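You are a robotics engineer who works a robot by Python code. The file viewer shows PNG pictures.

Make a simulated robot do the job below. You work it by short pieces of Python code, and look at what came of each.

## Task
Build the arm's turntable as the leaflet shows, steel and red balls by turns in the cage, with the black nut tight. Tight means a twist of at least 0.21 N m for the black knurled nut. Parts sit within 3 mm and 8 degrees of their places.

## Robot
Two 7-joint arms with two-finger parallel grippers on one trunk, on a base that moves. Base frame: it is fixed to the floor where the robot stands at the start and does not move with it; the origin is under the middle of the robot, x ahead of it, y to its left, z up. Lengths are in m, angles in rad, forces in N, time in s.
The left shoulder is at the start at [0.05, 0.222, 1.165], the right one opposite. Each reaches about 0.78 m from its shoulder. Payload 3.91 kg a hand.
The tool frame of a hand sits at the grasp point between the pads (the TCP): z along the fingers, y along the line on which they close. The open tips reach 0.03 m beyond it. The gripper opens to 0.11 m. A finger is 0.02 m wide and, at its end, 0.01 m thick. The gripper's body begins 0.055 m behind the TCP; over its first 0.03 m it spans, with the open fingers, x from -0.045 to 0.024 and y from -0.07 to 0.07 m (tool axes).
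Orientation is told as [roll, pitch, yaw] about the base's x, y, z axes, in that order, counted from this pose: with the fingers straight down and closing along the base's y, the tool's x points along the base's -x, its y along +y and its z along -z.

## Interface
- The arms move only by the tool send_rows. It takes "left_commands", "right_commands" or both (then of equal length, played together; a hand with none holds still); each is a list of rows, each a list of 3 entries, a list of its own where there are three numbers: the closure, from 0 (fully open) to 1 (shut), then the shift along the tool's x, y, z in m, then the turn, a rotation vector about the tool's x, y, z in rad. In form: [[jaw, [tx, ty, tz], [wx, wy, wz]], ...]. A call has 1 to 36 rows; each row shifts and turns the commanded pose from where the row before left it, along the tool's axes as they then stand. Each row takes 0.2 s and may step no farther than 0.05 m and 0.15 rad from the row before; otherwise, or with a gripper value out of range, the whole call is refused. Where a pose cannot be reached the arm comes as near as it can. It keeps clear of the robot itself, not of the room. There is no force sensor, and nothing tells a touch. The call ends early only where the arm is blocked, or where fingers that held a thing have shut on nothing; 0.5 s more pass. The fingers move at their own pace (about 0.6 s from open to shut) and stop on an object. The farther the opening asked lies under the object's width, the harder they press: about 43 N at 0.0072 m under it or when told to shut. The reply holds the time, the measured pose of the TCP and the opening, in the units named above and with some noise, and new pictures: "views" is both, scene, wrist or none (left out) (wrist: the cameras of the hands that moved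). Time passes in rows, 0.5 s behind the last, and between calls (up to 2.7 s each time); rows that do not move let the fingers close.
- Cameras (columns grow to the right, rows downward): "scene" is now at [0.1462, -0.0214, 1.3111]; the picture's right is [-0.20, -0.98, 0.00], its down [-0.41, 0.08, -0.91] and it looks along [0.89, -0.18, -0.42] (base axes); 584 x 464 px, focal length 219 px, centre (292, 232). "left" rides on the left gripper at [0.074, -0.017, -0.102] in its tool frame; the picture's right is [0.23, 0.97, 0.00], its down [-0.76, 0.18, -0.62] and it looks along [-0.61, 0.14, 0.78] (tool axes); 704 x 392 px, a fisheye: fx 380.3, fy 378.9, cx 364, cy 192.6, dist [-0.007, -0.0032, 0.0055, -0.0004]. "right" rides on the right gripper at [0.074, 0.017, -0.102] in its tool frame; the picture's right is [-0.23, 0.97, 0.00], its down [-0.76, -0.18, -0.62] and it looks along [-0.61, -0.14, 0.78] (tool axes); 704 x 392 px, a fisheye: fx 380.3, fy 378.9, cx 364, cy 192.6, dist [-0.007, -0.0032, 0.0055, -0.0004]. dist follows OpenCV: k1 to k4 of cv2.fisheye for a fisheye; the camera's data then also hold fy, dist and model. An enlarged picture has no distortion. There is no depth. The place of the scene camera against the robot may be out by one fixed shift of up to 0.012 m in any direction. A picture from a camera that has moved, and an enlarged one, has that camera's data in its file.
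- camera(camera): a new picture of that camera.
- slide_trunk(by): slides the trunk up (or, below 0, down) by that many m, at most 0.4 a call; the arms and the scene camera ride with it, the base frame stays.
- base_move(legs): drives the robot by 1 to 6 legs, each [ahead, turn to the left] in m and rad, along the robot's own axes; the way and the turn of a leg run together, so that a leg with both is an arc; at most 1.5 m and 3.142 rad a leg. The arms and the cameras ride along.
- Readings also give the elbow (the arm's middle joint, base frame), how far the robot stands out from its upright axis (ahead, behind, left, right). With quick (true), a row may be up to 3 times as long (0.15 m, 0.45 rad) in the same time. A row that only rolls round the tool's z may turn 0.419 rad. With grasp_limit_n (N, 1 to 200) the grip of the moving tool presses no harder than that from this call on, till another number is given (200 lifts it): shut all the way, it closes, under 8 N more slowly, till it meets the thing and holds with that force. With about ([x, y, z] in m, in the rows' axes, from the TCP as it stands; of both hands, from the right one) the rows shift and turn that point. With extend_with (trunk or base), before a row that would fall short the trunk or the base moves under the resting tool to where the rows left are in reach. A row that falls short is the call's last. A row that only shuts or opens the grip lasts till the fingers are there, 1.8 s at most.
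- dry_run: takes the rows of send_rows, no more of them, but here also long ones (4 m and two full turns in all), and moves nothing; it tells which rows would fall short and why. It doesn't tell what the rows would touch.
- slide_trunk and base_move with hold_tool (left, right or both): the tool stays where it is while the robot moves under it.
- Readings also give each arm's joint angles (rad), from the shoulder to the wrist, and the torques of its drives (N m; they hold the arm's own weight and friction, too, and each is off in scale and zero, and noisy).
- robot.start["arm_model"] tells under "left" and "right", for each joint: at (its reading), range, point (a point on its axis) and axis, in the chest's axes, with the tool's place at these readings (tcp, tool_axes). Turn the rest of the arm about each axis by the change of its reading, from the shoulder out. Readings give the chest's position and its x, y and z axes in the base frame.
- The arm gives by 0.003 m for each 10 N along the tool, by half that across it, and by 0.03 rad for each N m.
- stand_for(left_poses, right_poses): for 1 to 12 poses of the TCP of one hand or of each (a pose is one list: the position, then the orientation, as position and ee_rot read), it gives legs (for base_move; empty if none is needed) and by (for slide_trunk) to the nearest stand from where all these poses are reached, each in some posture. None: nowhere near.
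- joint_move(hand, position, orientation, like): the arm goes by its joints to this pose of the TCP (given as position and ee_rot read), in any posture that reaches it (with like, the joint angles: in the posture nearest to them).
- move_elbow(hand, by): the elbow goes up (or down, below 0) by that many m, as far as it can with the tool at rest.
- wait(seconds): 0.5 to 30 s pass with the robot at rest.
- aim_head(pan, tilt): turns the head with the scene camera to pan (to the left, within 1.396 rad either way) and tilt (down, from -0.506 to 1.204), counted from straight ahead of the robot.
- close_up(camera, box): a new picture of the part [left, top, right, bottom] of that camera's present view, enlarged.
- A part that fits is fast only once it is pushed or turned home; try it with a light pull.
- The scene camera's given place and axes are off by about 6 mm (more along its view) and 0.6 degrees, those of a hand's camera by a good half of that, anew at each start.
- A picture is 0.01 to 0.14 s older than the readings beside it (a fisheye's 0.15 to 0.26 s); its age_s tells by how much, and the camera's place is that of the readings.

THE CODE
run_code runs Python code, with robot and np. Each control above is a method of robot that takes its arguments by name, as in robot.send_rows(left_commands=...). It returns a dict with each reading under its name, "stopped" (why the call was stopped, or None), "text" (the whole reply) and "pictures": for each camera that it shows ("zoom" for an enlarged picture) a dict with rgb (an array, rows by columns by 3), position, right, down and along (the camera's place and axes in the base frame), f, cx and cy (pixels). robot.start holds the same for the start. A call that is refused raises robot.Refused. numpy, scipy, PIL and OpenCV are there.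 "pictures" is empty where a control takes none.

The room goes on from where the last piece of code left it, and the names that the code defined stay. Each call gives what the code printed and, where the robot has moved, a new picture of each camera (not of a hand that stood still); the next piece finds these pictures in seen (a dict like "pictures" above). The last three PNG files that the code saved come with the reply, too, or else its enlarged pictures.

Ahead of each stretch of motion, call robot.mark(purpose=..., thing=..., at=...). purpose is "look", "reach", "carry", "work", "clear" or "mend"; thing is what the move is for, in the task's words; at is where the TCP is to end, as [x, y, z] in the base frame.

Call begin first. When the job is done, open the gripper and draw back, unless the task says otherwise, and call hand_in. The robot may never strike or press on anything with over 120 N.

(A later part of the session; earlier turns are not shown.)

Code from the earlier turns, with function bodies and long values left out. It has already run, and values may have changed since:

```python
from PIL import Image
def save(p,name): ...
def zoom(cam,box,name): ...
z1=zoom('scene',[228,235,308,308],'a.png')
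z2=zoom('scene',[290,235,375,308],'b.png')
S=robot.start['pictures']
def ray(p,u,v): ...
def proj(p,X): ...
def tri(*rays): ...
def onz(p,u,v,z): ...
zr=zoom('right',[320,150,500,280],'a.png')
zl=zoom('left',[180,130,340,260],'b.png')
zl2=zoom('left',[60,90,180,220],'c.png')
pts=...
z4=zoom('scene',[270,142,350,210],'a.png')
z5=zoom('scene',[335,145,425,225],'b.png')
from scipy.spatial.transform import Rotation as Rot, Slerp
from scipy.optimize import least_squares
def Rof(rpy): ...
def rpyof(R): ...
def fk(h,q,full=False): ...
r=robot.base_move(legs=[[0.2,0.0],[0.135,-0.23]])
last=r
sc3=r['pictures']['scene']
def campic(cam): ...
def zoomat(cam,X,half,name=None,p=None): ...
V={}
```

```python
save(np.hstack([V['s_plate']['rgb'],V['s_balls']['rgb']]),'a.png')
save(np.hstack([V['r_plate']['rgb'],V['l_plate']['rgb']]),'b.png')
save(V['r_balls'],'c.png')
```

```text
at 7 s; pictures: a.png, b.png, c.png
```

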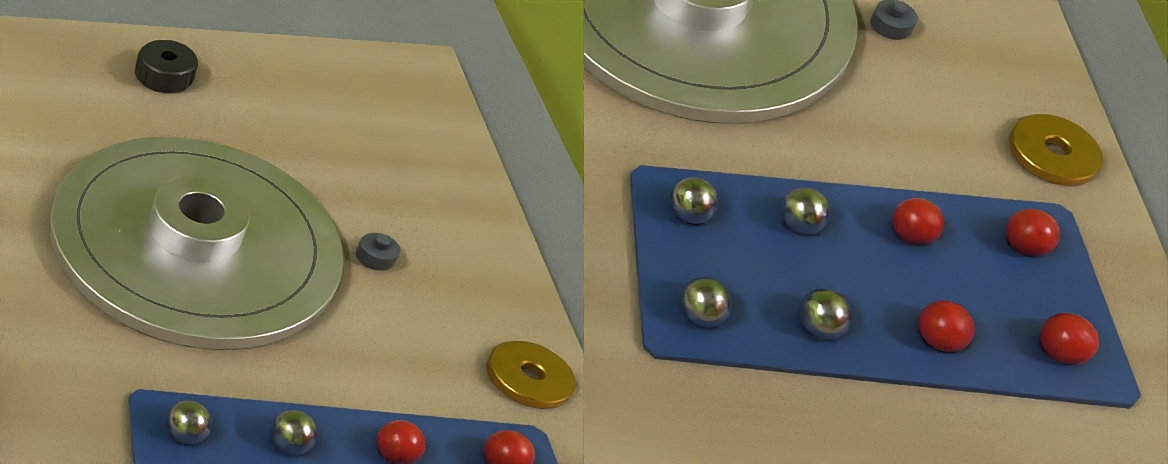

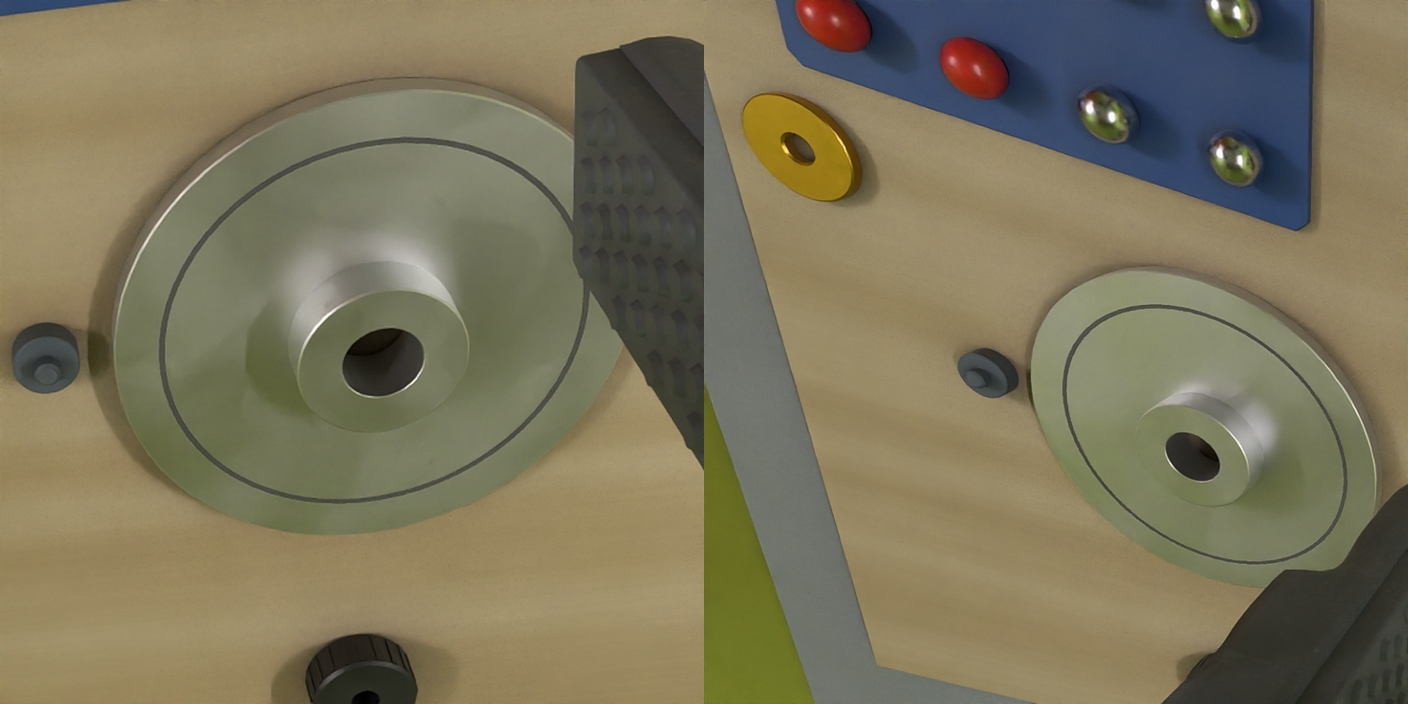

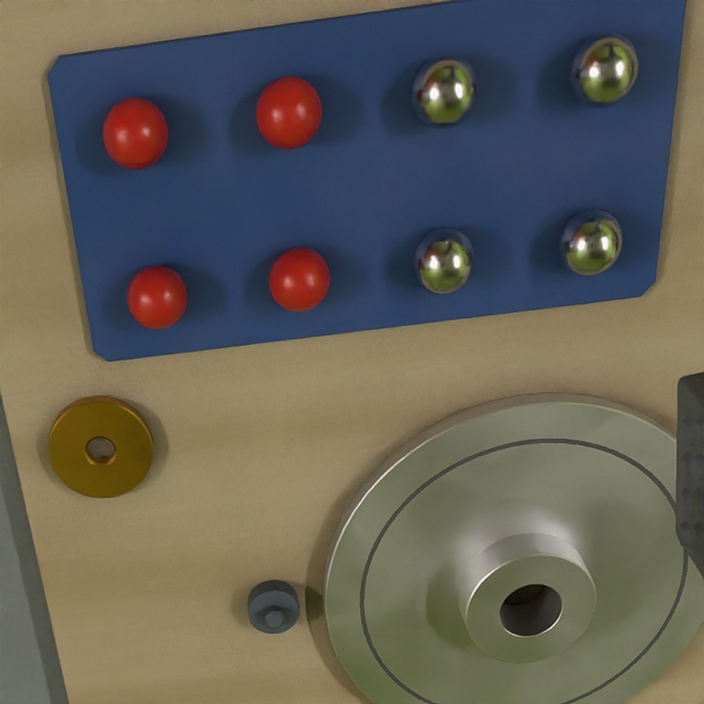

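```python
from scipy.ndimage import map_coordinates, gaussian_filter
from PIL import ImageDraw
def circ(c,r,n=None,ang=None):
    ang=np.linspace(0,2*np.pi,90,endpoint=False) if ang is None else ang
    if n is None: e1,e2=np.array([1.,0,0]),np.array([0,1.,0])
    else:
        e1=np.array([1.,0,0])-n*n[0]; e1/=np.linalg.norm(e1); e2=np.cross(n,e1)
    return np.array(c)+r*(np.outer(np.cos(ang),e1)+np.outer(np.sin(ang),e2))
def edges(p,uv,uv2,w,dark=False):
    if 'sm' not in p: p['sm']=gaussian_filter(p['rgb'].astype(float),(0.8,0.8,0))
    n=uv2-uv; n/=np.linalg.norm(n,axis=1)[:,None]
    s=np.arange(-w,w+.01,0.25); P=uv[:,None,:]+s[None,:,None]*n[:,None,:]
    I=np.stack([map_coordinates(p['sm'][...,k],[P[...,1]-.5,P[...,0]-.5],order=1,mode='nearest') for k in range(3)],-1)
    g=np.linalg.norm(I[:,6:]-I[:,:-6],axis=-1) if not dark else (I.sum(-1).max(1)[:,None]-I.sum(-1))[:,3:-3]
    j=g.argmax(1); E=P[np.arange(len(uv)),j+3]; H,W=p['rgb'].shape[:2]
    ok=(E[:,0]>2)&(E[:,0]<W-2)&(E[:,1]>2)&(E[:,1]<H-2)&(j>0)&(j<g.shape[1]-1)&(g.max(1)>4)
    return E[ok]
def fitc(p,c,r,ws=(8,4,2.5),ang=None,fixr=False,dark=False):
    c=np.array(c,float)
    for w in ws:
        E=edges(p,proj(p,circ(c,r,ang=ang)),proj(p,circ(c,r*1.02,ang=ang)),w,dark)
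        X=np.array([onz(p,u,v,c[2]) for u,v in E])[:,:2]
        px=np.linalg.norm(c-p['position'])/p['f']
        f=lambda a:(np.linalg.norm(X-a[:2],axis=1)-(r if fixr else a[2]))/px
        s=least_squares(f,[c[0],c[1],r],loss='cauchy',f_scale=0.7,x_scale=1e-3)
        c[:2]=s.x[:2]; r=r if fixr else s.x[2]
    return c,r,float(np.mean(np.abs(s.fun)<0.8)),len(E)
def fits(p,uv,rho,ws=(6,3,2),fixr=False,sel=None):
    # sphere: centre ray and angular radius
    o,d=ray(p,*uv)
    for w in ws:
        e1=np.cross(d,p['down']);e1/=np.linalg.norm(e1);e2=np.cross(d,e1);a=np.linspace(0,2*np.pi,80,endpoint=False)
        C=np.outer(np.cos(a),e1)+np.outer(np.sin(a),e2)
        E=edges(p,proj(p,o+d+np.tan(rho)*C),proj(p,o+d+np.tan(rho*1.02)*C),w)
        D=np.array([ray(p,u,v)[1] for u,v in E])
        def f(x):
            dd=d+x[0]*e1+x[1]*e2; dd/=np.linalg.norm(dd); return (np.arccos(np.clip(D@dd,-1,1))-(rho if fixr else x[2]))*p['f']
        s=least_squares(f,[0,0,rho],loss='cauchy',f_scale=0.7,x_scale=1e-3)
        d=d+s.x[0]*e1+s.x[1]*e2; d/=np.linalg.norm(d); rho=rho if fixr else s.x[2]
    return proj(p,o+d)[0],rho,float(np.mean(np.abs(s.fun)<0.8))
OBS=[]
def ob(p,name,uv,sig=1.0): OBS.append((p,name,np.array(uv,float),sig))
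def obc(p,name,uv,z,r,**k):
    c,rr,q,n=fitc(p,onz(p,*uv,z),r,**k); print(name,p['cam'],c,round(rr,5),round(q,2),n,proj(p,c)[0]-uv)
    if q>0.5: ob(p,name,proj(p,c)[0],0.6)
def obs_(p,name,uv):
    dist=np.linalg.norm(onz(p,*uv,0.865)-p['position'])
    u,rho,q=fits(p,uv,0.009/dist); print(name,p['cam'],round(np.sin(rho)*dist,5),round(q,2),u-uv); ob(p,name,u if q>0.5 else uv,0.7 if q>0.8 else 1.5)
for k,v in pts.items():
    for p,q in zip((z2,zr,zl2),v):
        if q is None: continue
        if k in('washer','stud'): ob(p,k,q,2)
        else: obs_(p,k,q)
names=['sFL','sFR','rFL','rFR','sNL','sNR','rNL','rNR']
for k,q in zip(names,[(169,293),(254.5,304),(340,316),(429,328),(167.5,347),(256,360),(347,373),(440,386)]): obs_(z5,k,q)
for k,q in zip(names,[(695,200),(806,211),(918,221),(1033,232),(706,302),(825,314),(946,326),(1069,338)]): obs_(V['s_balls'],k,(q[0]-584,q[1]))
for k,q in zip(names,[(591,242),(444,261),(299.5,279.5),(157,297),(604,69),(445,91),(289.5,112.5),(135.5,133)]): obs_(V['r_balls'],k,q)
for k,q in zip(names,[(1236,158),(1108,114),(974.5,68.5),(833,20)]): obs_(V['l_plate'],k,(q[0]-704,q[1]))
for p,uv in ((z1,(251,297)),(z4,(261,303)),(zl,(324,402)),(V['s_base'],(287,253)),(V['r_base'],(230,380)),(V['l_base'],(358,221))):
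    obc(p,'base',uv,0.885,0.039,ws=(14,8,4,2.5))
for p,uv in ((z1,(282,100)),(z4,(306,106)),(V['s_cage'],(150,245)),(V['l_cage'],(358.5,322))): obc(p,'cage',uv,0.874,0.0105)
for p,uv in ((z2,(188,160)),(z5,(203,157)),(V['s_plate'],(202,208)),(V['r_plate'],(383,363)),(V['l_plate'],(489,457))): obc(p,'plate',uv,0.88,0.0105,ws=(4,2.5))
```

```text
rNR scene 0.00933 0.96 [-0.196   1.7149]
rNR right 0.0091 1.0 [0.2944 0.6041]
rNR left 0.0093 1.0 [1.1278 0.2974]
rNL scene 0.00908 0.97 [0.0794 0.0507]
rNL right 0.00911 1.0 [0.4018 0.9735]
rNL left 0.00902 1.0 [0.0864 1.0441]
sNR scene 0.00882 1.0 [-0.2243 -0.307 ]
sNR right 0.00877 0.91 [-0.4855  1.0033]
sNR left 0.00905 0.97 [2.3087 1.2034]
sNL scene 0.00878 0.95 [-0.1216 -0.4189]
sNL right 0.00884 1.0 [0.7266 0.6684]
sNL left 0.00868 0.93 [ 0.8526 -0.0409]
rFR scene 0.00938 0.96 [-0.1334  1.302 ]
rFR right 0.00913 1.0 [0.3543 1.1048]
rFR left 0.00926 1.0 [ 1.1571 -0.0505]
rFL scene 0.00931 0.96 [-0.2957  1.2898]
rFL right 0.0091 1.0 [0.1524 0.7676]
rFL left 0.00928 0.97 [ 0.9244 -0.153 ]
sFR scene 0.00885 0.91 [ 0.4029 -0.2911]
sFR right 0.009 0.87 [-0.0482  1.6903]
sFR left 0.00902 0.98 [0.9545 1.1664]
sFL scene 0.00894 0.99 [ 0.4375 -0.481 ]
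sFL right 0.00902 0.95 [-1.1167  1.2767]
sFL scene 0.00874 0.97 [ 0.1355 -0.3631]
sFR scene 0.00891 0.99 [-0.4993  0.1721]
rFL scene 0.00939 0.95 [0.3827 1.0461]
rFR scene 0.00944 0.97 [-0.2953  0.8934]
sNL scene 0.00887 0.97 [-0.2399  0.2047]
sNR scene 0.00947 0.9 [-0.6281  1.1598]
rNL scene 0.00949 0.93 [-0.0558  0.8569]
rNR scene 0.00945 0.91 [0.3322 0.9121]
sFL scene 0.00918 0.95 [-0.7285  0.2309]
sFR scene 0.00912 0.94 [-0.3968 -0.2112]
rFL scene 0.00928 0.95 [0.2552 0.7703]
rFR scene 0.00922 1.0 [-0.11   0.345]
sNL scene 0.00884 0.95 [1.3297 0.8057]
sNR scene 0.00865 0.91 [-1.8207 -1.2727]
rNL scene 0.00921 1.0 [0.4165 0.0461]
rNR scene 0.00927 0.99 [0.2781 0.6851]
sFL right 0.00901 0.92 [0.0112 0.9072]
sFR right 0.00899 0.98 [0.6285 0.447 ]
rFL right 0.00918 1.0 [-0.064   0.5595]
rFR right 0.00916 1.0 [0.3888 0.8075]
sNL right 0.00878 0.93 [0.7261 0.5964]
sNR right 0.00823 0.95 [-2.2982  1.3124]
rNL right 0.00919 1.0 [-0.5059  1.039 ]
rNR right 0.0092 1.0 [0.0783 1.091 ]
sFL left 0.00863 0.98 [0.2469 1.6143]
sFR left 0.00881 1.0 [0.4171 0.8811]
rFL left 0.00902 1.0 [0.1137 0.1812]
rFR left 0.009 1.0 [1.0249 0.3833]
base scene [ 0.7069 -0.0384  0.885 ] 0.0399 0.95 84 [ 0.8074 -0.3349]
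base scene [ 0.7087 -0.0416  0.885 ] 0.04 0.95 84 [-0.3822  3.3561]
base left [ 0.7105 -0.0421  0.885 ] 0.03925 0.95 84 [0.9008 5.5415]
base scene [ 0.7023 -0.0383  0.885 ] 0.03986 0.98 84 [0.8174 1.5874]
base right [ 0.6997 -0.0453  0.885 ] 0.03903 0.99 85 [0.6471 1.3575]
base left [ 0.7083 -0.0447  0.885 ] 0.03882 1.0 90 [0.1164 0.4033]
cage scene [ 0.9163 -0.0724  0.874 ] 0.01082 0.96 90 [0.1934 0.2111]
cage scene [ 0.9205 -0.0765  0.874 ] 0.01094 0.99 90 [0.0817 0.2935]
cage scene [ 0.9069 -0.0727  0.874 ] 0.01088 0.99 90 [0.0994 0.2641]
cage left [ 0.9037 -0.0754  0.874 ] 0.01071 1.0 90 [-0.159   0.2547]
plate scene [ 0.7995 -0.2433  0.88  ] 0.01046 0.99 90 [0.3282 0.9581]
plate scene [ 0.8039 -0.2486  0.88  ] 0.01055 1.0 90 [0.0608 0.954 ]
plate scene [ 0.7911 -0.2443  0.88  ] 0.01071 1.0 90 [-0.2602  0.2656]
plate right [ 0.7871 -0.2413  0.88  ] 0.01064 1.0 90 [ 0.1062 -0.256 ]
plate left [ 0.7946 -0.2447  0.88  ] 0.01052 1.0 90 [-0.0382  0.0391]
at 7 s; pictures: none, as the robot has not moved
```

```python
for p,uv in ((z2,(168,61)),(z5,(195.5,63)),(V['s_cage'],(509,203)),(V['r_nut'],(338,291))): ob(p,'nut',uv,1.2)
for p,uv in ((z5,(465,285.5)),(V['s_balls'],(1058-584,145)),(V['r_balls'],(101,451)),(V['l_plate'],(797.5-704,148.5))): ob(p,'washer',uv,1.2)
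for p,uv in ((z1,(245,191)),(z4,(267,185)),(V['s_base'],(284,142)),(V['r_base'],(357,433)),(V['l_base'],(322,297))): ob(p,'tip',uv,1.5)
for p,uv in ((V['s_base'],(286,183)),(V['r_base'],(311,414)),(V['l_base'],(337,268))): ob(p,'shoulder',uv,1.5)
for p,uv in ((V['s_plate'],(382,240)),(V['r_plate'],(47,374)),(V['l_plate'],(977-704,379))): ob(p,'stud',uv,1.5)
for p,uv in ((V['s_plate'],(453,46)),(V['l_plate'],(877-704,666)),(z5,(457,76)),(z2,(414,50))): ob(p,'boardBR',uv,1.5)
for p,uv in ((V['l_cage'],(682,690)),(z4,(156,27)),(z1,(143,38))): ob(p,'boardBL',uv,1.5)
def Rc(p):
    M=np.stack([p['right'],p['down'],p['along']],1); U,_,Vt=np.linalg.svd(M); return U@Vt
def skey(p): return (p['cam'],)+tuple(np.round(p['position'],4))
CAL={c:np.zeros(6) for c in ('scene','left','right')}
PT={}; STN={}
EXTRA=[]
def BA(verbose=True):
    nm=sorted({o[1] for o in OBS}); st=sorted({skey(o[0]) for o in OBS}); cams=list(CAL)
    for n in nm:
        if n not in PT:
            rs=[ray(p,*uv) for p,k,uv,s in OBS if k==n]
            PT[n]=tri(*rs)[0] if len(rs)>1 else rs[0][0]+rs[0][1]*0.2
    x0=np.concatenate([CAL[c] for c in cams]+[STN.get(s,np.zeros(6)) for s in st]+[PT[n] for n in nm])
    ci=np.array([cams.index(o[0]['cam']) for o in OBS]); si=np.array([st.index(skey(o[0])) for o in OBS]); pi=np.array([nm.index(o[1]) for o in OBS])
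    Rs=np.array([o[0].get('Rbest',Rc(o[0])) for o in OBS]); Os=np.array([o[0].get('Obest',o[0]['position']) for o in OBS])
    N=np.array([[(o[2][0]-o[0]['cx'])/o[0]['f'],(o[2][1]-o[0]['cy'])/o[0]['f']] for o in OBS]); Wt=np.array([o[0]['f']/o[3] for o in OBS])
    def un(x): return x[:18].reshape(3,6),x[18:18+6*len(st)].reshape(-1,6),x[18+6*len(st):].reshape(-1,3)
    def f(x):
        C,Sx,P=un(x); D=C[ci]+Sx[si]
        c=np.einsum('nji,nj->ni',Rs,P[pi]-Os)-D[:,:3]; c=Rot.from_rotvec(-D[:,3:]).apply(c)
        e=((c[:,:2]/c[:,2:]-N)*Wt[:,None]).ravel()
        pr=[(C/np.array([[.005,.005,.008,.008,.008,.008],[.0025,.0025,.004,.005,.005,.005],[.0025,.0025,.004,.005,.005,.005]])).ravel(),(Sx/np.array([.0006]*3+[.0015]*3)).ravel()]
        Pd=dict(zip(nm,P)); Cd=dict(zip(cams,C))
        return np.concatenate([e]+pr+[np.atleast_1d(g(Pd,Cd)) for g in EXTRA])
    s=least_squares(f,x0,x_scale=1e-3,loss='soft_l1',f_scale=2.0)
    C,Sx,P=un(s.x); sd=un(np.sqrt(np.diag(np.linalg.pinv(s.jac.T@s.jac))))
    for i,c in enumerate(cams): CAL[c]=C[i]
    for i,k in enumerate(st): STN[k]=Sx[i]
    for i,n in enumerate(nm): PT[n]=P[i]
    e=s.fun[:2*len(OBS)].reshape(-1,2)
    if verbose:
        for i,c in enumerate(cams): print(c,C[i],sd[0][i])
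        if verbose>1:
            for i,k in enumerate(st): print(k[0],np.array(k[1:]),Sx[i])
        for i,n in enumerate(nm): print(n,P[i],sd[2][i])
        print('rms',np.sqrt((e**2).mean()),[(o[0]['cam'],o[1],np.round(x,1)) for o,x in zip(OBS,e) if np.abs(x).max()>2.5])
EXTRA.append(lambda P,C:np.array([P[n][2]-np.mean([P[m][2] for m in names]) for n in names])/0.0001)
EXTRA.append(lambda P,C:np.concatenate([P['tip'][:2]-P['base'][:2],P['shoulder'][:2]-P['base'][:2],[P['boardBR'][2]-P['boardBL'][2]]])/0.0001)
BA(2)
```

```text
scene [ 0.0068 -0.0007  0.0074 -0.0061 -0.004  -0.0105] [0.0021 0.0017 0.0023 0.0022 0.0023 0.002 ]
left [ 0.003  -0.0019 -0.0073  0.0082 -0.0044  0.0066] [0.0021 0.0019 0.0024 0.0025 0.0025 0.0023]
right [ 0.0003 -0.0004  0.0009  0.0009  0.0034  0.0006] [0.0019 0.0017 0.0023 0.0025 0.0028 0.0024]
left [0.3248 0.0439 1.2924] [ 0.0001 -0.0002 -0.0001  0.0011  0.0003  0.    ]
left [0.5962 0.005  1.2925] [ 0.0001  0.0001 -0.0001 -0.0005 -0.0007  0.0005]
right [ 0.2823 -0.2441  1.2572] [-0.     -0.      0.0001 -0.      0.0001 -0.0002]
right [ 0.5205 -0.277   1.2556] [ 0.      0.     -0.0001  0.0001  0.0002  0.0003]
scene [0.1332 0.     1.274 ] [ 0.0003 -0.0001 -0.0002 -0.0002  0.0004  0.    ]
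scene [ 0.1462 -0.0214  1.3111] [-0.0003  0.0002  0.0002 -0.0001 -0.0006 -0.0005]
scene [ 0.4001 -0.0175  1.274 ] [ 0.0001 -0.0001  0.0001  0.0002  0.0001  0.0002]
base [ 0.6993 -0.0439  0.8858] [0.0021 0.0021 0.0022]
boardBL [1.0163 0.0087 0.8675] [0.0034 0.0025 0.0028]
boardBR [ 0.9197 -0.4414  0.8675] [0.003  0.0027 0.0028]
cage [ 0.8885 -0.0745  0.8832] [0.0026 0.0023 0.0025]
nut [ 0.9076 -0.2656  0.8818] [0.0028 0.0023 0.0027]
plate [ 0.78   -0.2403  0.8897] [0.0022 0.0021 0.0023]
rFL [ 0.6515 -0.2837  0.8774] [0.002  0.002  0.0022]
rFR [ 0.6425 -0.3249  0.8774] [0.002  0.002  0.0022]
rNL [ 0.6075 -0.274   0.8774] [0.002  0.002  0.0022]
rNR [ 0.5984 -0.3152  0.8774] [0.002  0.002  0.0022]
sFL [ 0.6696 -0.2015  0.8774] [0.0021 0.002  0.0022]
sFR [ 0.6606 -0.2426  0.8775] [0.002  0.002  0.0022]
sNL [ 0.6252 -0.1917  0.8775] [0.002  0.002  0.0022]
sNR [ 0.6166 -0.2328  0.8773] [0.002  0.002  0.0022]
shoulder [ 0.6992 -0.0439  0.9257] [0.0021 0.0021 0.0022]
stud [ 0.7609 -0.3243  0.8792] [0.0023 0.0022 0.0024]
tip [ 0.6993 -0.0439  0.9461] [0.0021 0.0021 0.0022]
washer [ 0.6842 -0.3595  0.8736] [0.0021 0.0021 0.0023]
rms 0.5522801044221886 [('scene', 'sNR', array([2.6, 1.3])), ('right', 'sNR', array([4.1, 0.1]))]
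at 7 s; pictures: none, as the robot has not moved
```

```python
def corr(p,stn=True):
    D=CAL[p['cam']]+(STN.get(skey(p),0) if stn else 0); R=p.get('Rbest',Rc(p)); q=dict(p)
    q['position']=p.get('Obest',p['position'])+R@D[:3]; R=R@Rot.from_rotvec(D[3:]).as_matrix()
    q['right'],q['down'],q['along']=R.T; return q
def overlay(p,curves,name=None,dots=()):
    im=Image.fromarray(p['rgb']).copy(); d=ImageDraw.Draw(im); cols=['red','cyan','magenta','lime','white','orange','blue']
    for i,c in enumerate(curves):
        for u,v in proj(p,c): d.point((u-.5,v-.5),fill=cols[i%7]); d.point((u+.5,v-.5),fill=cols[i%7])
    for X in dots:
        u,v=proj(p,X)[0]; d.line((u-4,v,u+4,v),fill='cyan'); d.line((u,v-4,u,v+4),fill='cyan')
    if name: im.save(name)
    return np.array(im)
MOUNT={}
for h,sg in (('left',-1),('right',1)):
    Rs=[];ts=[]
    for rd,p in ((robot.start,S[h]),(last,V[h[0]+'_base'])):
        Rt=Rof(rd[h+'_ee_rot']); Rs.append(Rt.T@Rc(p)); ts.append(Rt.T@(p['position']-rd[h+'_position']))
    print(h,ts); print(Rs[0].T,Rs[1].T)
def nominal(sg):
    al=np.array([-0.606,-sg*0.141,0.7828]);al/=np.linalg.norm(al); ri=np.array([-sg*0.141,0.606,0]);ri/=np.linalg.norm(ri)
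    return np.array([0.074,sg*0.0173,-0.1018]),np.stack([ri,np.cross(al,ri),al],1)
MOUNT={'left':nominal(-1),'right':nominal(1)}
def toolview(p):
    t,R=MOUNT[p['cam']]; q=dict(p); q['Obest']=t;q['Rbest']=R; return corr(q,False)
def fingerbox(y,hw=0.01,z0=0.0,z1=0.03):
    s=np.linspace(0,1,40)[:,None]; c=np.array([[hw,y,z0],[hw,y,z1],[-hw,y,z1],[-hw,y,z0]])
    return np.vstack([c[i]+(c[i+1]-c[i])*s for i in range(3)])
F={}
for h,nm_ in (('left','a.png'),('right','b.png')):
    full=campic(h); full['cam']=h; tv=toolview(full); ims=[]
    for sg in (-1,1):
        z=zoomat(h,[0,sg*0.055,0.02],58,p=tv); F[h,sg]=z
        ims.append(overlay(toolview(z),[fingerbox(sg*0.055)]))
    save(np.hstack(ims),nm_)
```

```text
left [array([ 0.0737, -0.0181, -0.1018]), array([ 0.0723, -0.0184, -0.101 ])]
[[ 0.2288  0.9735 -0.001 ]
 [-0.7606  0.1781 -0.6243]
 [-0.6076  0.1436  0.7811]] [[ 0.2263  0.9741 -0.0019]
 [-0.7624  0.1759 -0.6227]
 [-0.6062  0.1423  0.7825]]
right [array([ 0.0743,  0.0174, -0.1031]), array([ 0.076 ,  0.018 , -0.1006])]
[[-0.227   0.9739  0.0002]
 [-0.7635 -0.1779 -0.6209]
 [-0.6046 -0.1411  0.7839]] [[-0.2268  0.9739 -0.0001]
 [-0.761  -0.1772 -0.6241]
 [-0.6079 -0.1414  0.7813]]
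at 7 s; pictures: a.png, b.png
```

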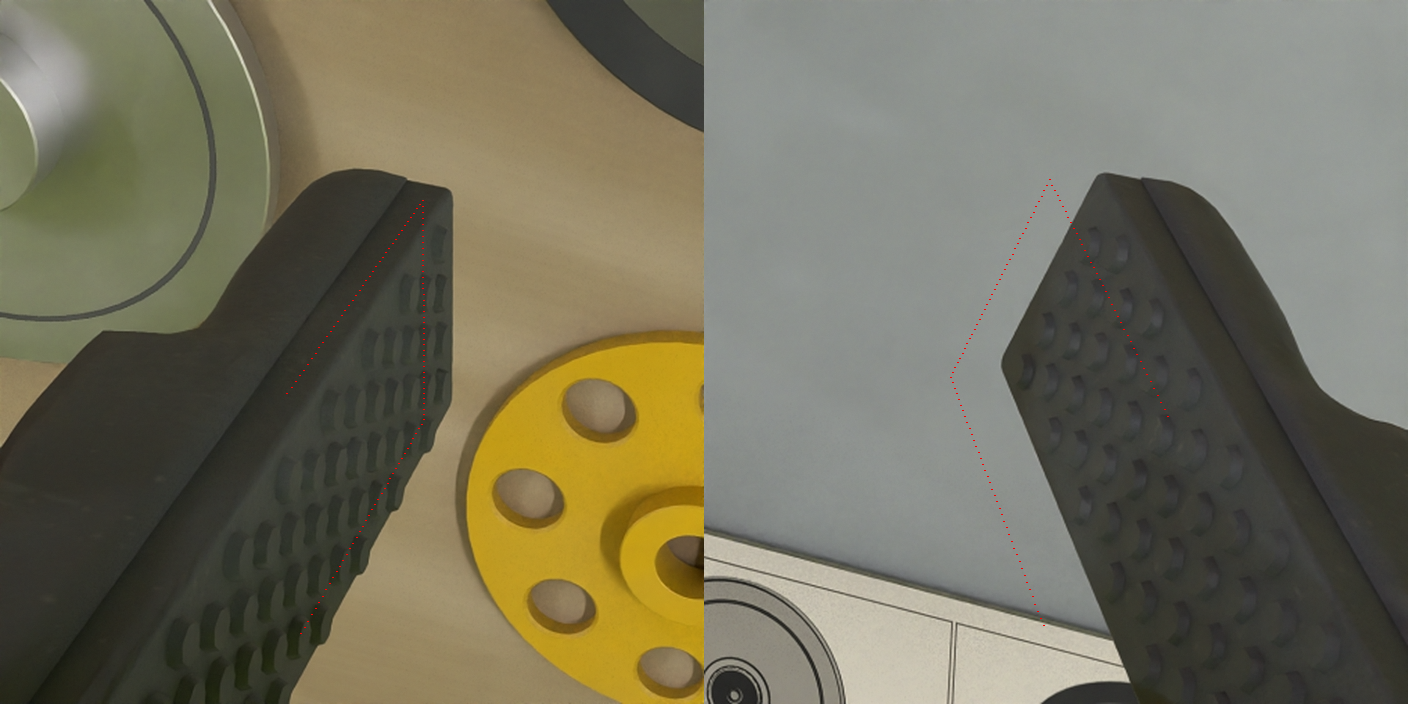

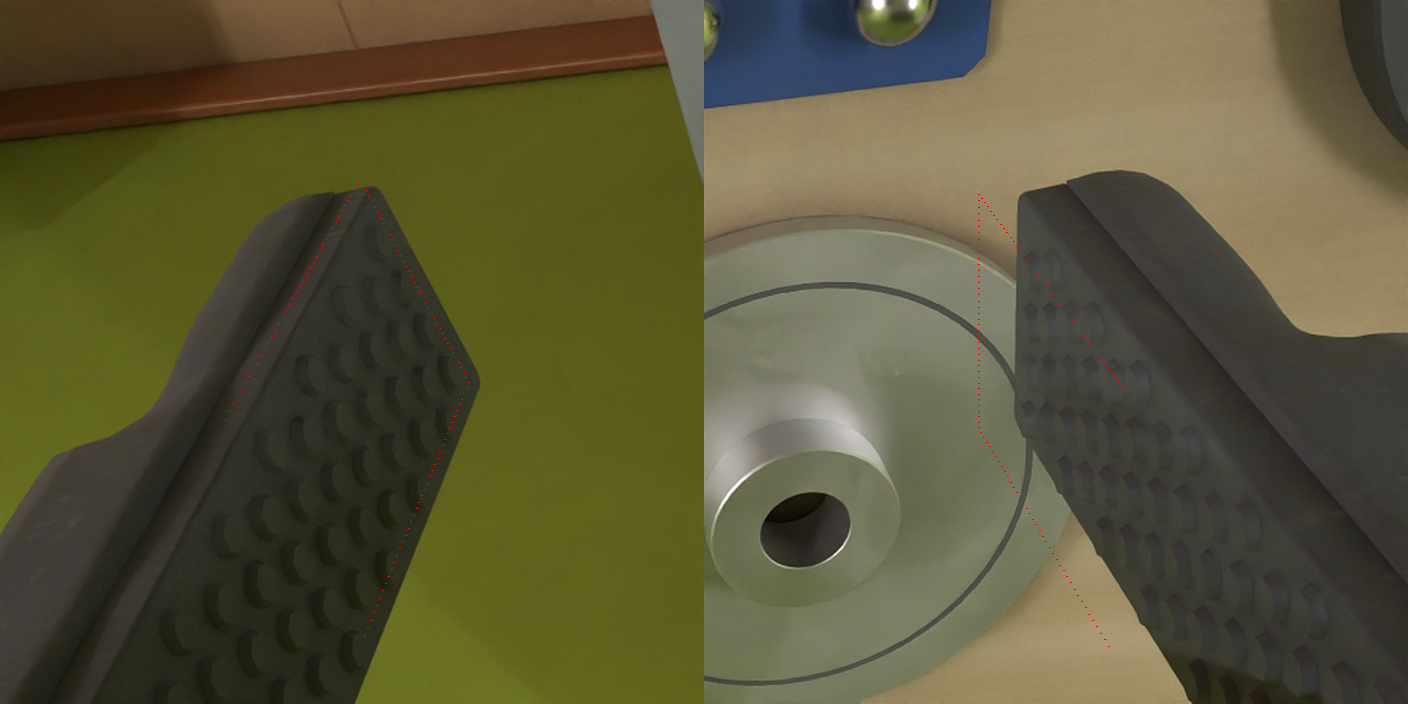

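```python
import inspect
XP=['fin']; PT['fin']=np.array([0.01,0.0555,0.03])
def BA(verbose=True,only=None):
    nm=sorted({o[1] for o in OBS}|set(XP)); st=sorted({skey(o[0]) for o in OBS}); cams=list(CAL)
    for n in nm:
        if n not in PT:
            rs=[ray(corr(p),*uv) for p,k,uv,s in OBS if k==n]
            PT[n]=tri(*rs)[0] if len(rs)>1 else rs[0][0]+rs[0][1]*0.2
    x0=np.concatenate([CAL[c] for c in cams]+[STN.get(s,np.zeros(6)) for s in st]+[PT[n] for n in nm])
    ci=np.array([cams.index(o[0]['cam']) for o in OBS]); si=np.array([st.index(skey(o[0])) for o in OBS]); pi=np.array([nm.index(o[1]) for o in OBS])
    Rs=np.array([o[0].get('Rbest',Rc(o[0])) for o in OBS]); Os=np.array([o[0].get('Obest',o[0]['position']) for o in OBS])
    N=np.array([[(o[2][0]-o[0]['cx'])/o[0]['f'],(o[2][1]-o[0]['cy'])/o[0]['f']] for o in OBS]); Wt=np.array([o[0]['f']/o[3] for o in OBS])
    def un(x): return x[:18].reshape(3,6),x[18:18+6*len(st)].reshape(-1,6),x[18+6*len(st):].reshape(-1,3)
    def f(x):
        C,Sx,P=un(x); D=C[ci]+Sx[si]
        c=np.einsum('nji,nj->ni',Rs,P[pi]-Os)-D[:,:3]; c=Rot.from_rotvec(-D[:,3:]).apply(c)
        e=((c[:,:2]/c[:,2:]-N)*Wt[:,None]).ravel()
        pr=[(C/np.array([[.005,.005,.008,.008,.008,.008],[.003,.003,.005,.005,.005,.005],[.003,.003,.005,.005,.005,.005]])).ravel(),(Sx/np.array([.0006]*3+[.0013]*3)).ravel()]
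        Pd=dict(zip(nm,P)); Cd=dict(zip(cams,C))
        return np.concatenate([e]+pr+[np.atleast_1d(g(Pd,Cd)) for g in EXTRA])
    s=least_squares(f,x0,x_scale=1e-3,loss='soft_l1',f_scale=2.0)
    C,Sx,P=un(s.x); sd=un(np.sqrt(np.diag(np.linalg.pinv(s.jac.T@s.jac))))
    for i,c in enumerate(cams): CAL[c]=C[i]
    for i,k in enumerate(st): STN[k]=Sx[i]
    for i,n in enumerate(nm): PT[n]=P[i]
    e=s.fun[:2*len(OBS)].reshape(-1,2)
    if verbose:
        for i,c in enumerate(cams): print(c,C[i],sd[0][i])
        if verbose>1:
            for i,k in enumerate(st): print(k[0],np.array(k[1:]),Sx[i])
        for i,n in enumerate(nm):
            if only is None or n in only: print(n,P[i],sd[2][i])
        print('rms',np.sqrt((e**2).mean()),[(o[0]['cam'],o[1],np.round(x,1)) for o,x in zip(OBS,e) if np.abs(x).max()>2.5])
FO=[('left',-1,1,(453,188)),('left',-1,-1,(452,396)),('left',1,1,(397,171)),('left',1,-1,(296,364)),('right',-1,1,(377,185)),('right',-1,-1,(482,383)),('right',1,1,(314,193)),('right',1,-1,(310,419))]
def tproj(z,X,C):
    h=z['cam'];t,R=MOUNT[h]; c=Rot.from_rotvec(-C[h][3:]).apply(R.T@(np.array(X)-t)-C[h][:3]); return c[:2]/c[2]*z['f']+[z['cx'],z['cy']]
def finres(P,C):
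    hw,g,zt=P['fin']
    return np.concatenate([(tproj(F[h,sy],[sx*hw,sy*g,zt],C)-uv)/2.5 for h,sy,sx,uv in FO]+[[(g-0.0553)/0.0005,(zt-0.03)/0.001]])
EXTRA.append(finres)
OBS[:]=[o for o in OBS if not(o[1]=='sNR' and (o[0] is V['s_balls'] or o[0] is V['r_balls']))]
BA(); print(finres(PT,CAL))
```

```text
scene [ 0.0087 -0.0012  0.0095 -0.006  -0.0025 -0.01  ] [0.001  0.0012 0.0013 0.0021 0.0019 0.0015]
left [-0.     -0.0008 -0.0058  0.0093 -0.0056  0.0071] [0.0003 0.0007 0.0013 0.0023 0.0018 0.0013]
right [-0.0017 -0.0008  0.0023 -0.0011  0.0031  0.0024] [0.0004 0.0006 0.0013 0.0022 0.0022 0.0013]
base [ 0.7004 -0.0468  0.8856] [0.001  0.0006 0.0016]
boardBL [1.0163 0.0053 0.8677] [0.0025 0.001  0.0023]
boardBR [ 0.9196 -0.4438  0.8677] [0.0022 0.0018 0.0023]
cage [ 0.889  -0.0776  0.8832] [0.0016 0.0007 0.0019]
fin [0.0096 0.0554 0.03  ] [0.0001 0.0004 0.0009]
nut [ 0.9084 -0.2685  0.8817] [0.0019 0.0009 0.0021]
plate [ 0.7807 -0.2431  0.8895] [0.0012 0.0007 0.0017]
rFL [ 0.6523 -0.2862  0.8774] [0.001  0.0007 0.0016]
rFR [ 0.6432 -0.3273  0.8774] [0.001  0.0007 0.0016]
rNL [ 0.6084 -0.2765  0.8774] [0.0009 0.0006 0.0016]
rNR [ 0.5992 -0.3175  0.8774] [0.0009 0.0007 0.0016]
sFL [ 0.6705 -0.2041  0.8774] [0.001  0.0006 0.0016]
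sFR [ 0.6614 -0.2451  0.8775] [0.001  0.0006 0.0016]
sNL [ 0.6262 -0.1943  0.8775] [0.0009 0.0006 0.0016]
sNR [ 0.6172 -0.2351  0.8774] [0.0009 0.0006 0.0016]
shoulder [ 0.7004 -0.0468  0.9254] [0.001  0.0006 0.0016]
stud [ 0.7615 -0.3269  0.8791] [0.0013 0.0009 0.0019]
tip [ 0.7004 -0.0468  0.9458] [0.001  0.0006 0.0016]
washer [ 0.6848 -0.3619  0.8736] [0.0011 0.0009 0.0017]
rms 0.42039359977439467 []
[-0.1038 -0.181  -0.0366  2.0168 -0.413  -0.2201  0.2996 -0.7275 -0.0577  0.1442 -0.1785 -0.8364 -0.0964  0.1287  0.3515  0.1899  0.1569  0.0134]
at 7 s; pictures: none, as the robot has not moved
```

```python
def fitzr(p,xy,z,r,ws=(8,4,2.5),ang=None,fixr=False,fixz=False,dark=False):
    for w in ws:
        c=np.array([*xy[:2],z]); E=edges(p,proj(p,circ(c,r,ang=ang)),proj(p,circ(c,r*1.02,ang=ang)),w,dark)
        O=np.array(p['position']);D=np.array([ray(p,u,v)[1] for u,v in E]); px=np.linalg.norm(c-O)/p['f']
        def f(a):
            X=O+D*(((z if fixz else a[0])-O[2])/D[:,2])[:,None]; return (np.linalg.norm(X[:,:2]-xy[:2],axis=1)-(r if fixr else a[1]))/px
        s=least_squares(f,[z,r],loss='cauchy',f_scale=0.7,x_scale=1e-3); z=z if fixz else s.x[0]; r=r if fixr else s.x[1]
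    return round(z,5),round(r,5),round(float(np.mean(np.abs(s.fun)<0.8)),2)
p=corr(V['l_cage']); c=PT['cage']
far=np.linspace(-1.5,1.2,50); near=np.linspace(1.9,4.0,50)
res=[fitzr(p,c,0.8832,0.0104),fitzr(p,c,0.8832,0.02),fitzr(p,c,0.8725,0.063),fitzr(p,c,0.8677,0.063,ang=near,fixr=True),fitzr(p,c,0.8725,0.02,ang=near,fixr=True)]
print('cage',res)
hs=[]
for uv in [(249,141),(407,132),(537,221),(559,347),(473,435),(331,443),(206,366),(168,242)]:
    cc,rr,q,n=fitc(p,onz(p,*uv,res[2][0]),0.0097,ws=(5,2.5)); hs.append(cc); print(cc,rr,q,np.linalg.norm(cc[:2]-c[:2]),np.degrees(np.arctan2(*(cc-c)[1::-1])))
print(np.mean(hs,0))
overlay(p,[circ([*c[:2],a[0]],a[1]) for a in res],'a.png')
p=corr(V['r_base']); c=PT['base']
res=[fitzr(p,c,0.8856,0.039),fitzr(p,c,0.8856,0.055),fitzr(p,c,0.8856,0.069),fitzr(p,c,0.9254,0.0078,ws=(2.5,)),fitzr(p,c,0.9234,0.0098,ws=(2.5,)),fitzr(p,c,0.9458,0.003,ws=(2,))]
print('base',res)
i1=overlay(p,[circ([*c[:2],a[0]],a[1]) for a in res],'b.png')
p=corr(V['r_plate']); c=PT['plate']
res=[fitzr(p,c,0.8895,0.0104),fitzr(p,c,0.8895,0.022),fitzr(p,c,0.874,0.056,dark=True),fitzr(p,c,0.874,0.068),fitzr(p,c,0.868,0.068,ang=near,fixr=True)]
print('plate',res)
i2=overlay(p,[circ([*c[:2],a[0]],a[1]) for a in res])
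p=corr(V['r_nut']); c=PT['nut']
res=[fitzr(p,c,0.8817,0.004),fitzr(p,c,0.8817,0.015),fitzr(p,c,0.8677,0.016,ang=near,fixr=True)]
print('nut',res)
i3=overlay(p,[circ([*c[:2],a[0]],a[1]) for a in res])
save(np.hstack([i2,i3]),'c.png')
p=corr(V['r_balls']); c=PT['washer']
print('washer',fitzr(p,c,0.873,0.0045),fitzr(p,c,0.873,0.017))
```

```text
cage [(np.float64(0.88326), np.float64(0.01047), 1.0), (np.float64(0.88285), np.float64(0.01982), 0.98), (np.float64(0.87353), np.float64(0.06254), 0.97), (np.float64(0.86789), 0.063, 0.84), (np.float64(0.87371), 0.02, 0.89)]
[ 0.8487 -0.1026  0.8735] 0.009580531232956152 0.9555555555555556 0.04737700588565296 -148.17017187071977
[ 0.8425 -0.0673  0.8735] 0.009556438911153816 0.9777777777777777 0.047615822911922866 167.45489717471474
[ 0.863  -0.0379  0.8735] 0.009564128840663133 0.9772727272727273 0.04748641646994179 123.22772184204507
[ 0.8982 -0.0317  0.8735] 0.009553559957421293 0.9775280898876404 0.04686202214937552 78.64010058135472
[ 0.9276 -0.0522  0.8735] 0.009520985823969059 0.9666666666666667 0.04617582313370771 33.34635244683502
[ 0.9339 -0.0875  0.8735] 0.009542853781047815 0.9888888888888889 0.04595162726834786 -12.44375296689036
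[ 0.9134 -0.1169  0.8735] 0.009543975039244586 0.9777777777777777 0.04623170327757184 -58.19019170931465
[ 0.8781 -0.1231  0.8735] 0.009559028035101972 0.9222222222222223 0.046816985037721456 -103.41978513910168
[ 0.8882 -0.0774  0.8735]
base [(np.float64(0.88545), np.float64(0.03895), 0.99), (np.float64(0.88536), np.float64(0.05497), 0.98), (np.float64(0.88533), np.float64(0.06896), 0.93), (np.float64(0.92574), np.float64(0.00792), 0.95), (np.float64(0.92376), np.float64(0.00994), 0.94), (np.float64(0.94593), np.float64(0.00297), 1.0)]
plate [(np.float64(0.88954), np.float64(0.01034), 1.0), (np.float64(0.89022), np.float64(0.0216), 0.78), (np.float64(0.87609), np.float64(0.05507), 0.65), (np.float64(0.87546), np.float64(0.06801), 0.87), (np.float64(0.8674), 0.068, 0.68)]
nut [(np.float64(0.88175), np.float64(0.00435), 1.0), (np.float64(0.88075), np.float64(0.016), 0.92), (np.float64(0.86827), 0.016, 0.68)]
washer (np.float64(0.87344), np.float64(0.00441), 0.93) (np.float64(0.8735), np.float64(0.01693), 0.98)
at 7 s; pictures: a.png, b.png, c.png
```

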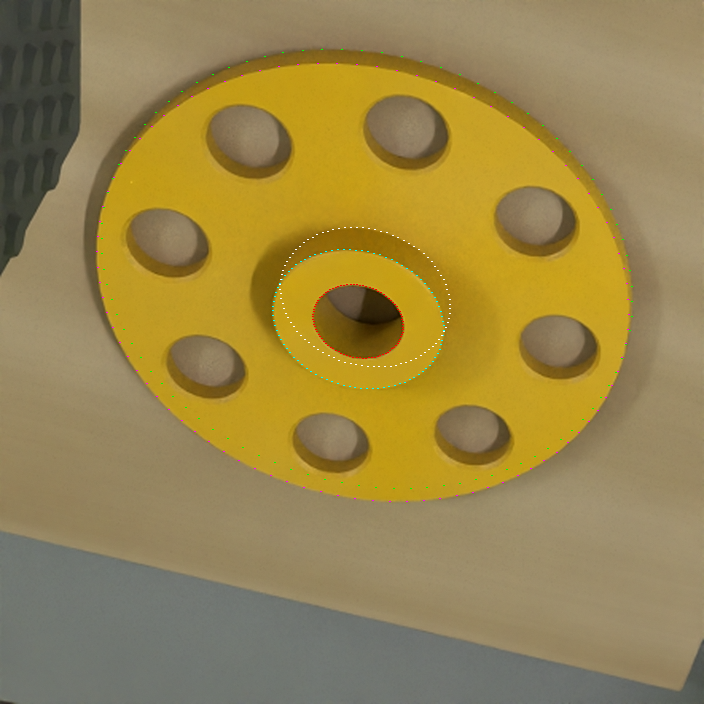

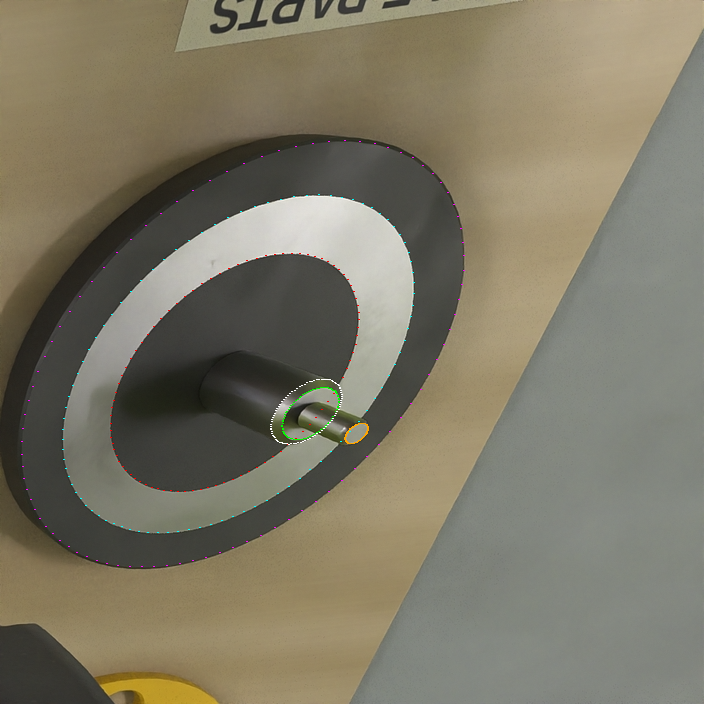

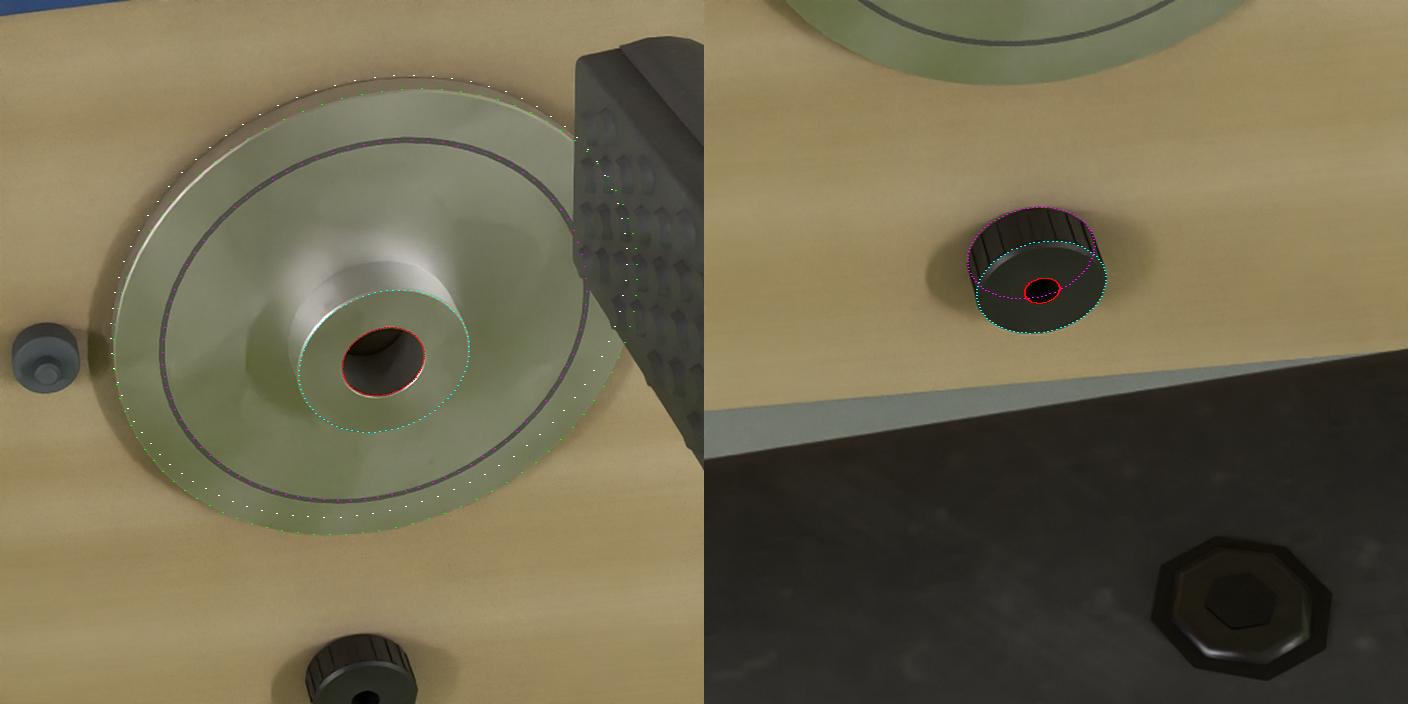

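```python
Z0=0.8676
def measured(h,rd=None):
    rd=rd or last; return np.array(rd[h+'_position'],float),Rof(rd[h+'_ee_rot'])
def fkbase(h,rd=None):
    rd=rd or last; T,R=fk(h,rd[h+'_joint angles']); C=np.array(rd['chest axes'])
    if np.sign(C[1,0])!=np.sign(rd['robot x, y, heading'][2]): C=C.T
    return np.array(rd['chest position'])+C@T,C@R
CMD={}
for h in ('left','right'):
    a,b=measured(h),fkbase(h); print(h,a[0],b[0],rpyof(a[1]),rpyof(b[1]))
    CMD[h]=((a[0]+b[0])/2,Rot.from_matrix([a[1],b[1]]).mean().as_matrix())
JAW={'left':0.0,'right':0.0}
def jw(w): return float(np.clip(1-w/0.11,0,1))
def path(start,wps,vmax=0.04,wmax=0.14,acc=0.012,blend=0.04,vend=0.004,v0=0.006):
    W=[start]+[(np.array(w[0],float),w[1]) for w in wps]
    def at(s):
        i=min(int(s),len(W)-2);t=s-i
        return W[i][0]*(1-t)+W[i+1][0]*t
    Ls=[max(np.linalg.norm(W[i+1][0]-W[i][0]),1e-6) for i in range(len(W)-1)]
    ss=np.linspace(0,len(W)-1,300*(len(W)-1)+1); P=np.array([at(s) for s in ss])
    for i in range(1,len(W)-1):
        bl=blend[i-1] if np.ndim(blend) else blend
        a=min(.5,bl/Ls[i-1]);b=min(.5,bl/Ls[i]); m=(ss>=i-a)&(ss<=i+b)
        if a+b<=0: continue
        t=np.where(ss[m]<i,(ss[m]-i+a)/a/2,.5+(ss[m]-i)/b/2)[:,None]
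        P[m]=(1-t)**2*at(i-a)+2*t*(1-t)*W[i][0]+t**2*at(i+b)
    sl=Slerp(np.arange(len(W)),Rot.from_matrix([w[1] for w in W])); Rs=sl(ss)
    d=np.maximum(np.linalg.norm(np.diff(P,axis=0),axis=1),(Rs[:-1].inv()*Rs[1:]).magnitude()*vmax/wmax)+1e-12
    Sx=np.r_[0,np.cumsum(d)];Lt=Sx[-1];sm=(Sx[1:]+Sx[:-1])/2
    v=np.minimum(vmax,np.minimum(np.sqrt(v0**2+2*acc*sm),np.sqrt(vend**2+2*acc*0.7*(Lt-sm))))
    T=np.r_[0,np.cumsum(d/v)];n=max(1,int(np.ceil(T[-1])));tt=np.linspace(0,T[-1],n+1)[1:]
    s=np.interp(tt,T,ss)
    return [(np.array([np.interp(x,ss,P[:,k]) for k in range(3)]),sl(x).as_matrix()) for x in s]
def torows(start,poses,jaws):
    p,R=start;rows=[]
    if np.ndim(jaws)==0: jaws=[jaws]*len(poses)
    for (p2,R2),j in zip(poses,jaws):
        rows.append([float(j),[round(float(x),7) for x in R.T@(p2-p)],[round(float(x),7) for x in Rot.from_matrix(R.T@R2).as_rotvec()]]);p,R=p2,R2
    return rows
LOG=[]
def report(h):
    m=measured(h);k=fkbase(h);c=CMD[h]
    print(h,'t',last['t'],'cmd',c[0],rpyof(c[1]),'| meas-cmd mm',np.round((m[0]-c[0])*1e3,1),'fk-cmd',np.round((k[0]-c[0])*1e3,1),'rot mrad',np.round(Rot.from_matrix(m[1]@c[1].T).as_rotvec()*1e3,1),np.round(Rot.from_matrix(k[1]@c[1].T).as_rotvec()*1e3,1))
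    print('   w',last[h+'_grip_width'],'q',last[h+'_joint angles'],'tau',last[h+'_joint torques'],'chest',last['chest position'],'elbow',last[h+'_elbow'],'STOP' if last['stopped'] else '',last['stopped'] or '')
def send(plans,**kw):
    global last
    n=max(len(v[0]) for v in plans.values()); a={}
    for h,(poses,jaws) in plans.items():
        rows=torows(CMD[h],poses,jaws); rows+=[[rows[-1][0],[0,0,0],[0,0,0]]]*(n-len(rows)); a[h+'_commands']=rows
    last=robot.send_rows(**a,**kw)
    for h,(poses,jaws) in plans.items():
        CMD[h]=poses[-1]; JAW[h]=a[h+'_commands'][-1][0]; report(h)
        if last['stopped']: CMD[h]=measured(h)
    LOG.append((dict(CMD),{k:v for k,v in last.items() if k!='pictures'}))
    if last['stopped']: print(last['text']); raise RuntimeError('stopped')
    return last
def dry(h,poses,jaws=0.0):
    print(len(poses),robot.dry_run(**{h+'_commands':torows(CMD[h],poses,jaws)})['text'])
def tcp_for(X,R,off): return np.array(X)-R@np.array(off)
up=lambda d:np.array([0,0,d])
for pit in (0.2,0.24,0.28):
    Rg=Rof([0,-pit,-0.45]); 
    G=tcp_for([*PT['cage'][:2],Z0+0.005+0.0033],Rg,[0.003,0,0.03])
    ps=path(CMD['left'],[(G+up(0.035),Rg),(G,Rg)]); dry('left',ps)
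```

```text
left [0.67   0.0152 1.1914] [0.6697 0.0141 1.1895] [-0.002  0.001 -0.11 ] [-0.0011 -0.0007 -0.1122]
right [ 0.594  -0.3034  1.155 ] [ 0.5922 -0.3024  1.1532] [ 0.     0.    -0.112] [ 0.0019 -0.0014 -0.1113]
13 every row is in reach
13 every row is in reach
13 every row is in reach
at 7 s; pictures: scene
```

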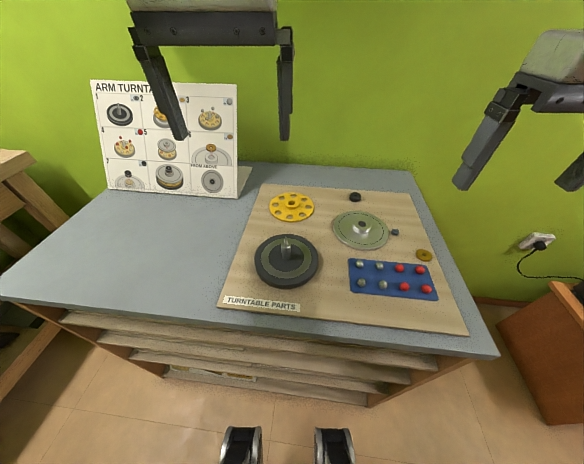

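```python
CMD['left']=(np.array([0.6700,0.0148,1.1909]),Rof([-0.0015,0,-0.1115]))
CMD['right']=(np.array([0.5930,-0.3028,1.1543]),Rof([0.0005,-0.0005,-0.1115]))
def mark(pu,th,at): robot.mark(purpose=pu,thing=th,at=[round(float(x),4) for x in at])
def ramp(j0,j1,n,a=0.0,b=0.7):
    t=np.clip((np.arange(1,n+1)/n-a)/(b-a),0,1); return list(j0+(j1-j0)*t)
Rg=Rof([0,-0.24,-0.45]); G=tcp_for([*PT['cage'][:2],Z0+0.005+0.0033],Rg,[0.003,0,0.03])
mark('reach','cage',G)
ps=path(CMD['left'],[(G+up(0.10),Rg),(G+up(0.035),Rg)],blend=0.08)
send({'left':(ps,ramp(0,jw(0.06),len(ps)))})
def hz(h,X,half,name=None):
    full=campic(h); full['cam']=h; return zoomat(h,X,half,name,p=corr(full))
V['l_cage2']=hz('left',PT['cage'],170,'a.png')
```

```text
left t 9.6 cmd [ 0.8852 -0.0758  0.9408] [ 0.   -0.24 -0.45] | meas-cmd mm [ 0.6 -0.5 -1.8] fk-cmd [-0.2 -0.8 -2.3] rot mrad [-2.2 -0.1  0.5] [-2.5  0.5  1. ]
   w 0.0599 q [1.534, -0.089, -1.695, 0.593, -1.573, 1.246, -2.782] tau [15.99, 0.52, 3.49, -0.13, -0.14, -0.25, 0.07] chest [0.2669, -0.0034, 1.1629] elbow [0.63, 0.1333, 1.1497]
at 10 s; pictures: scene, left, a.png
```

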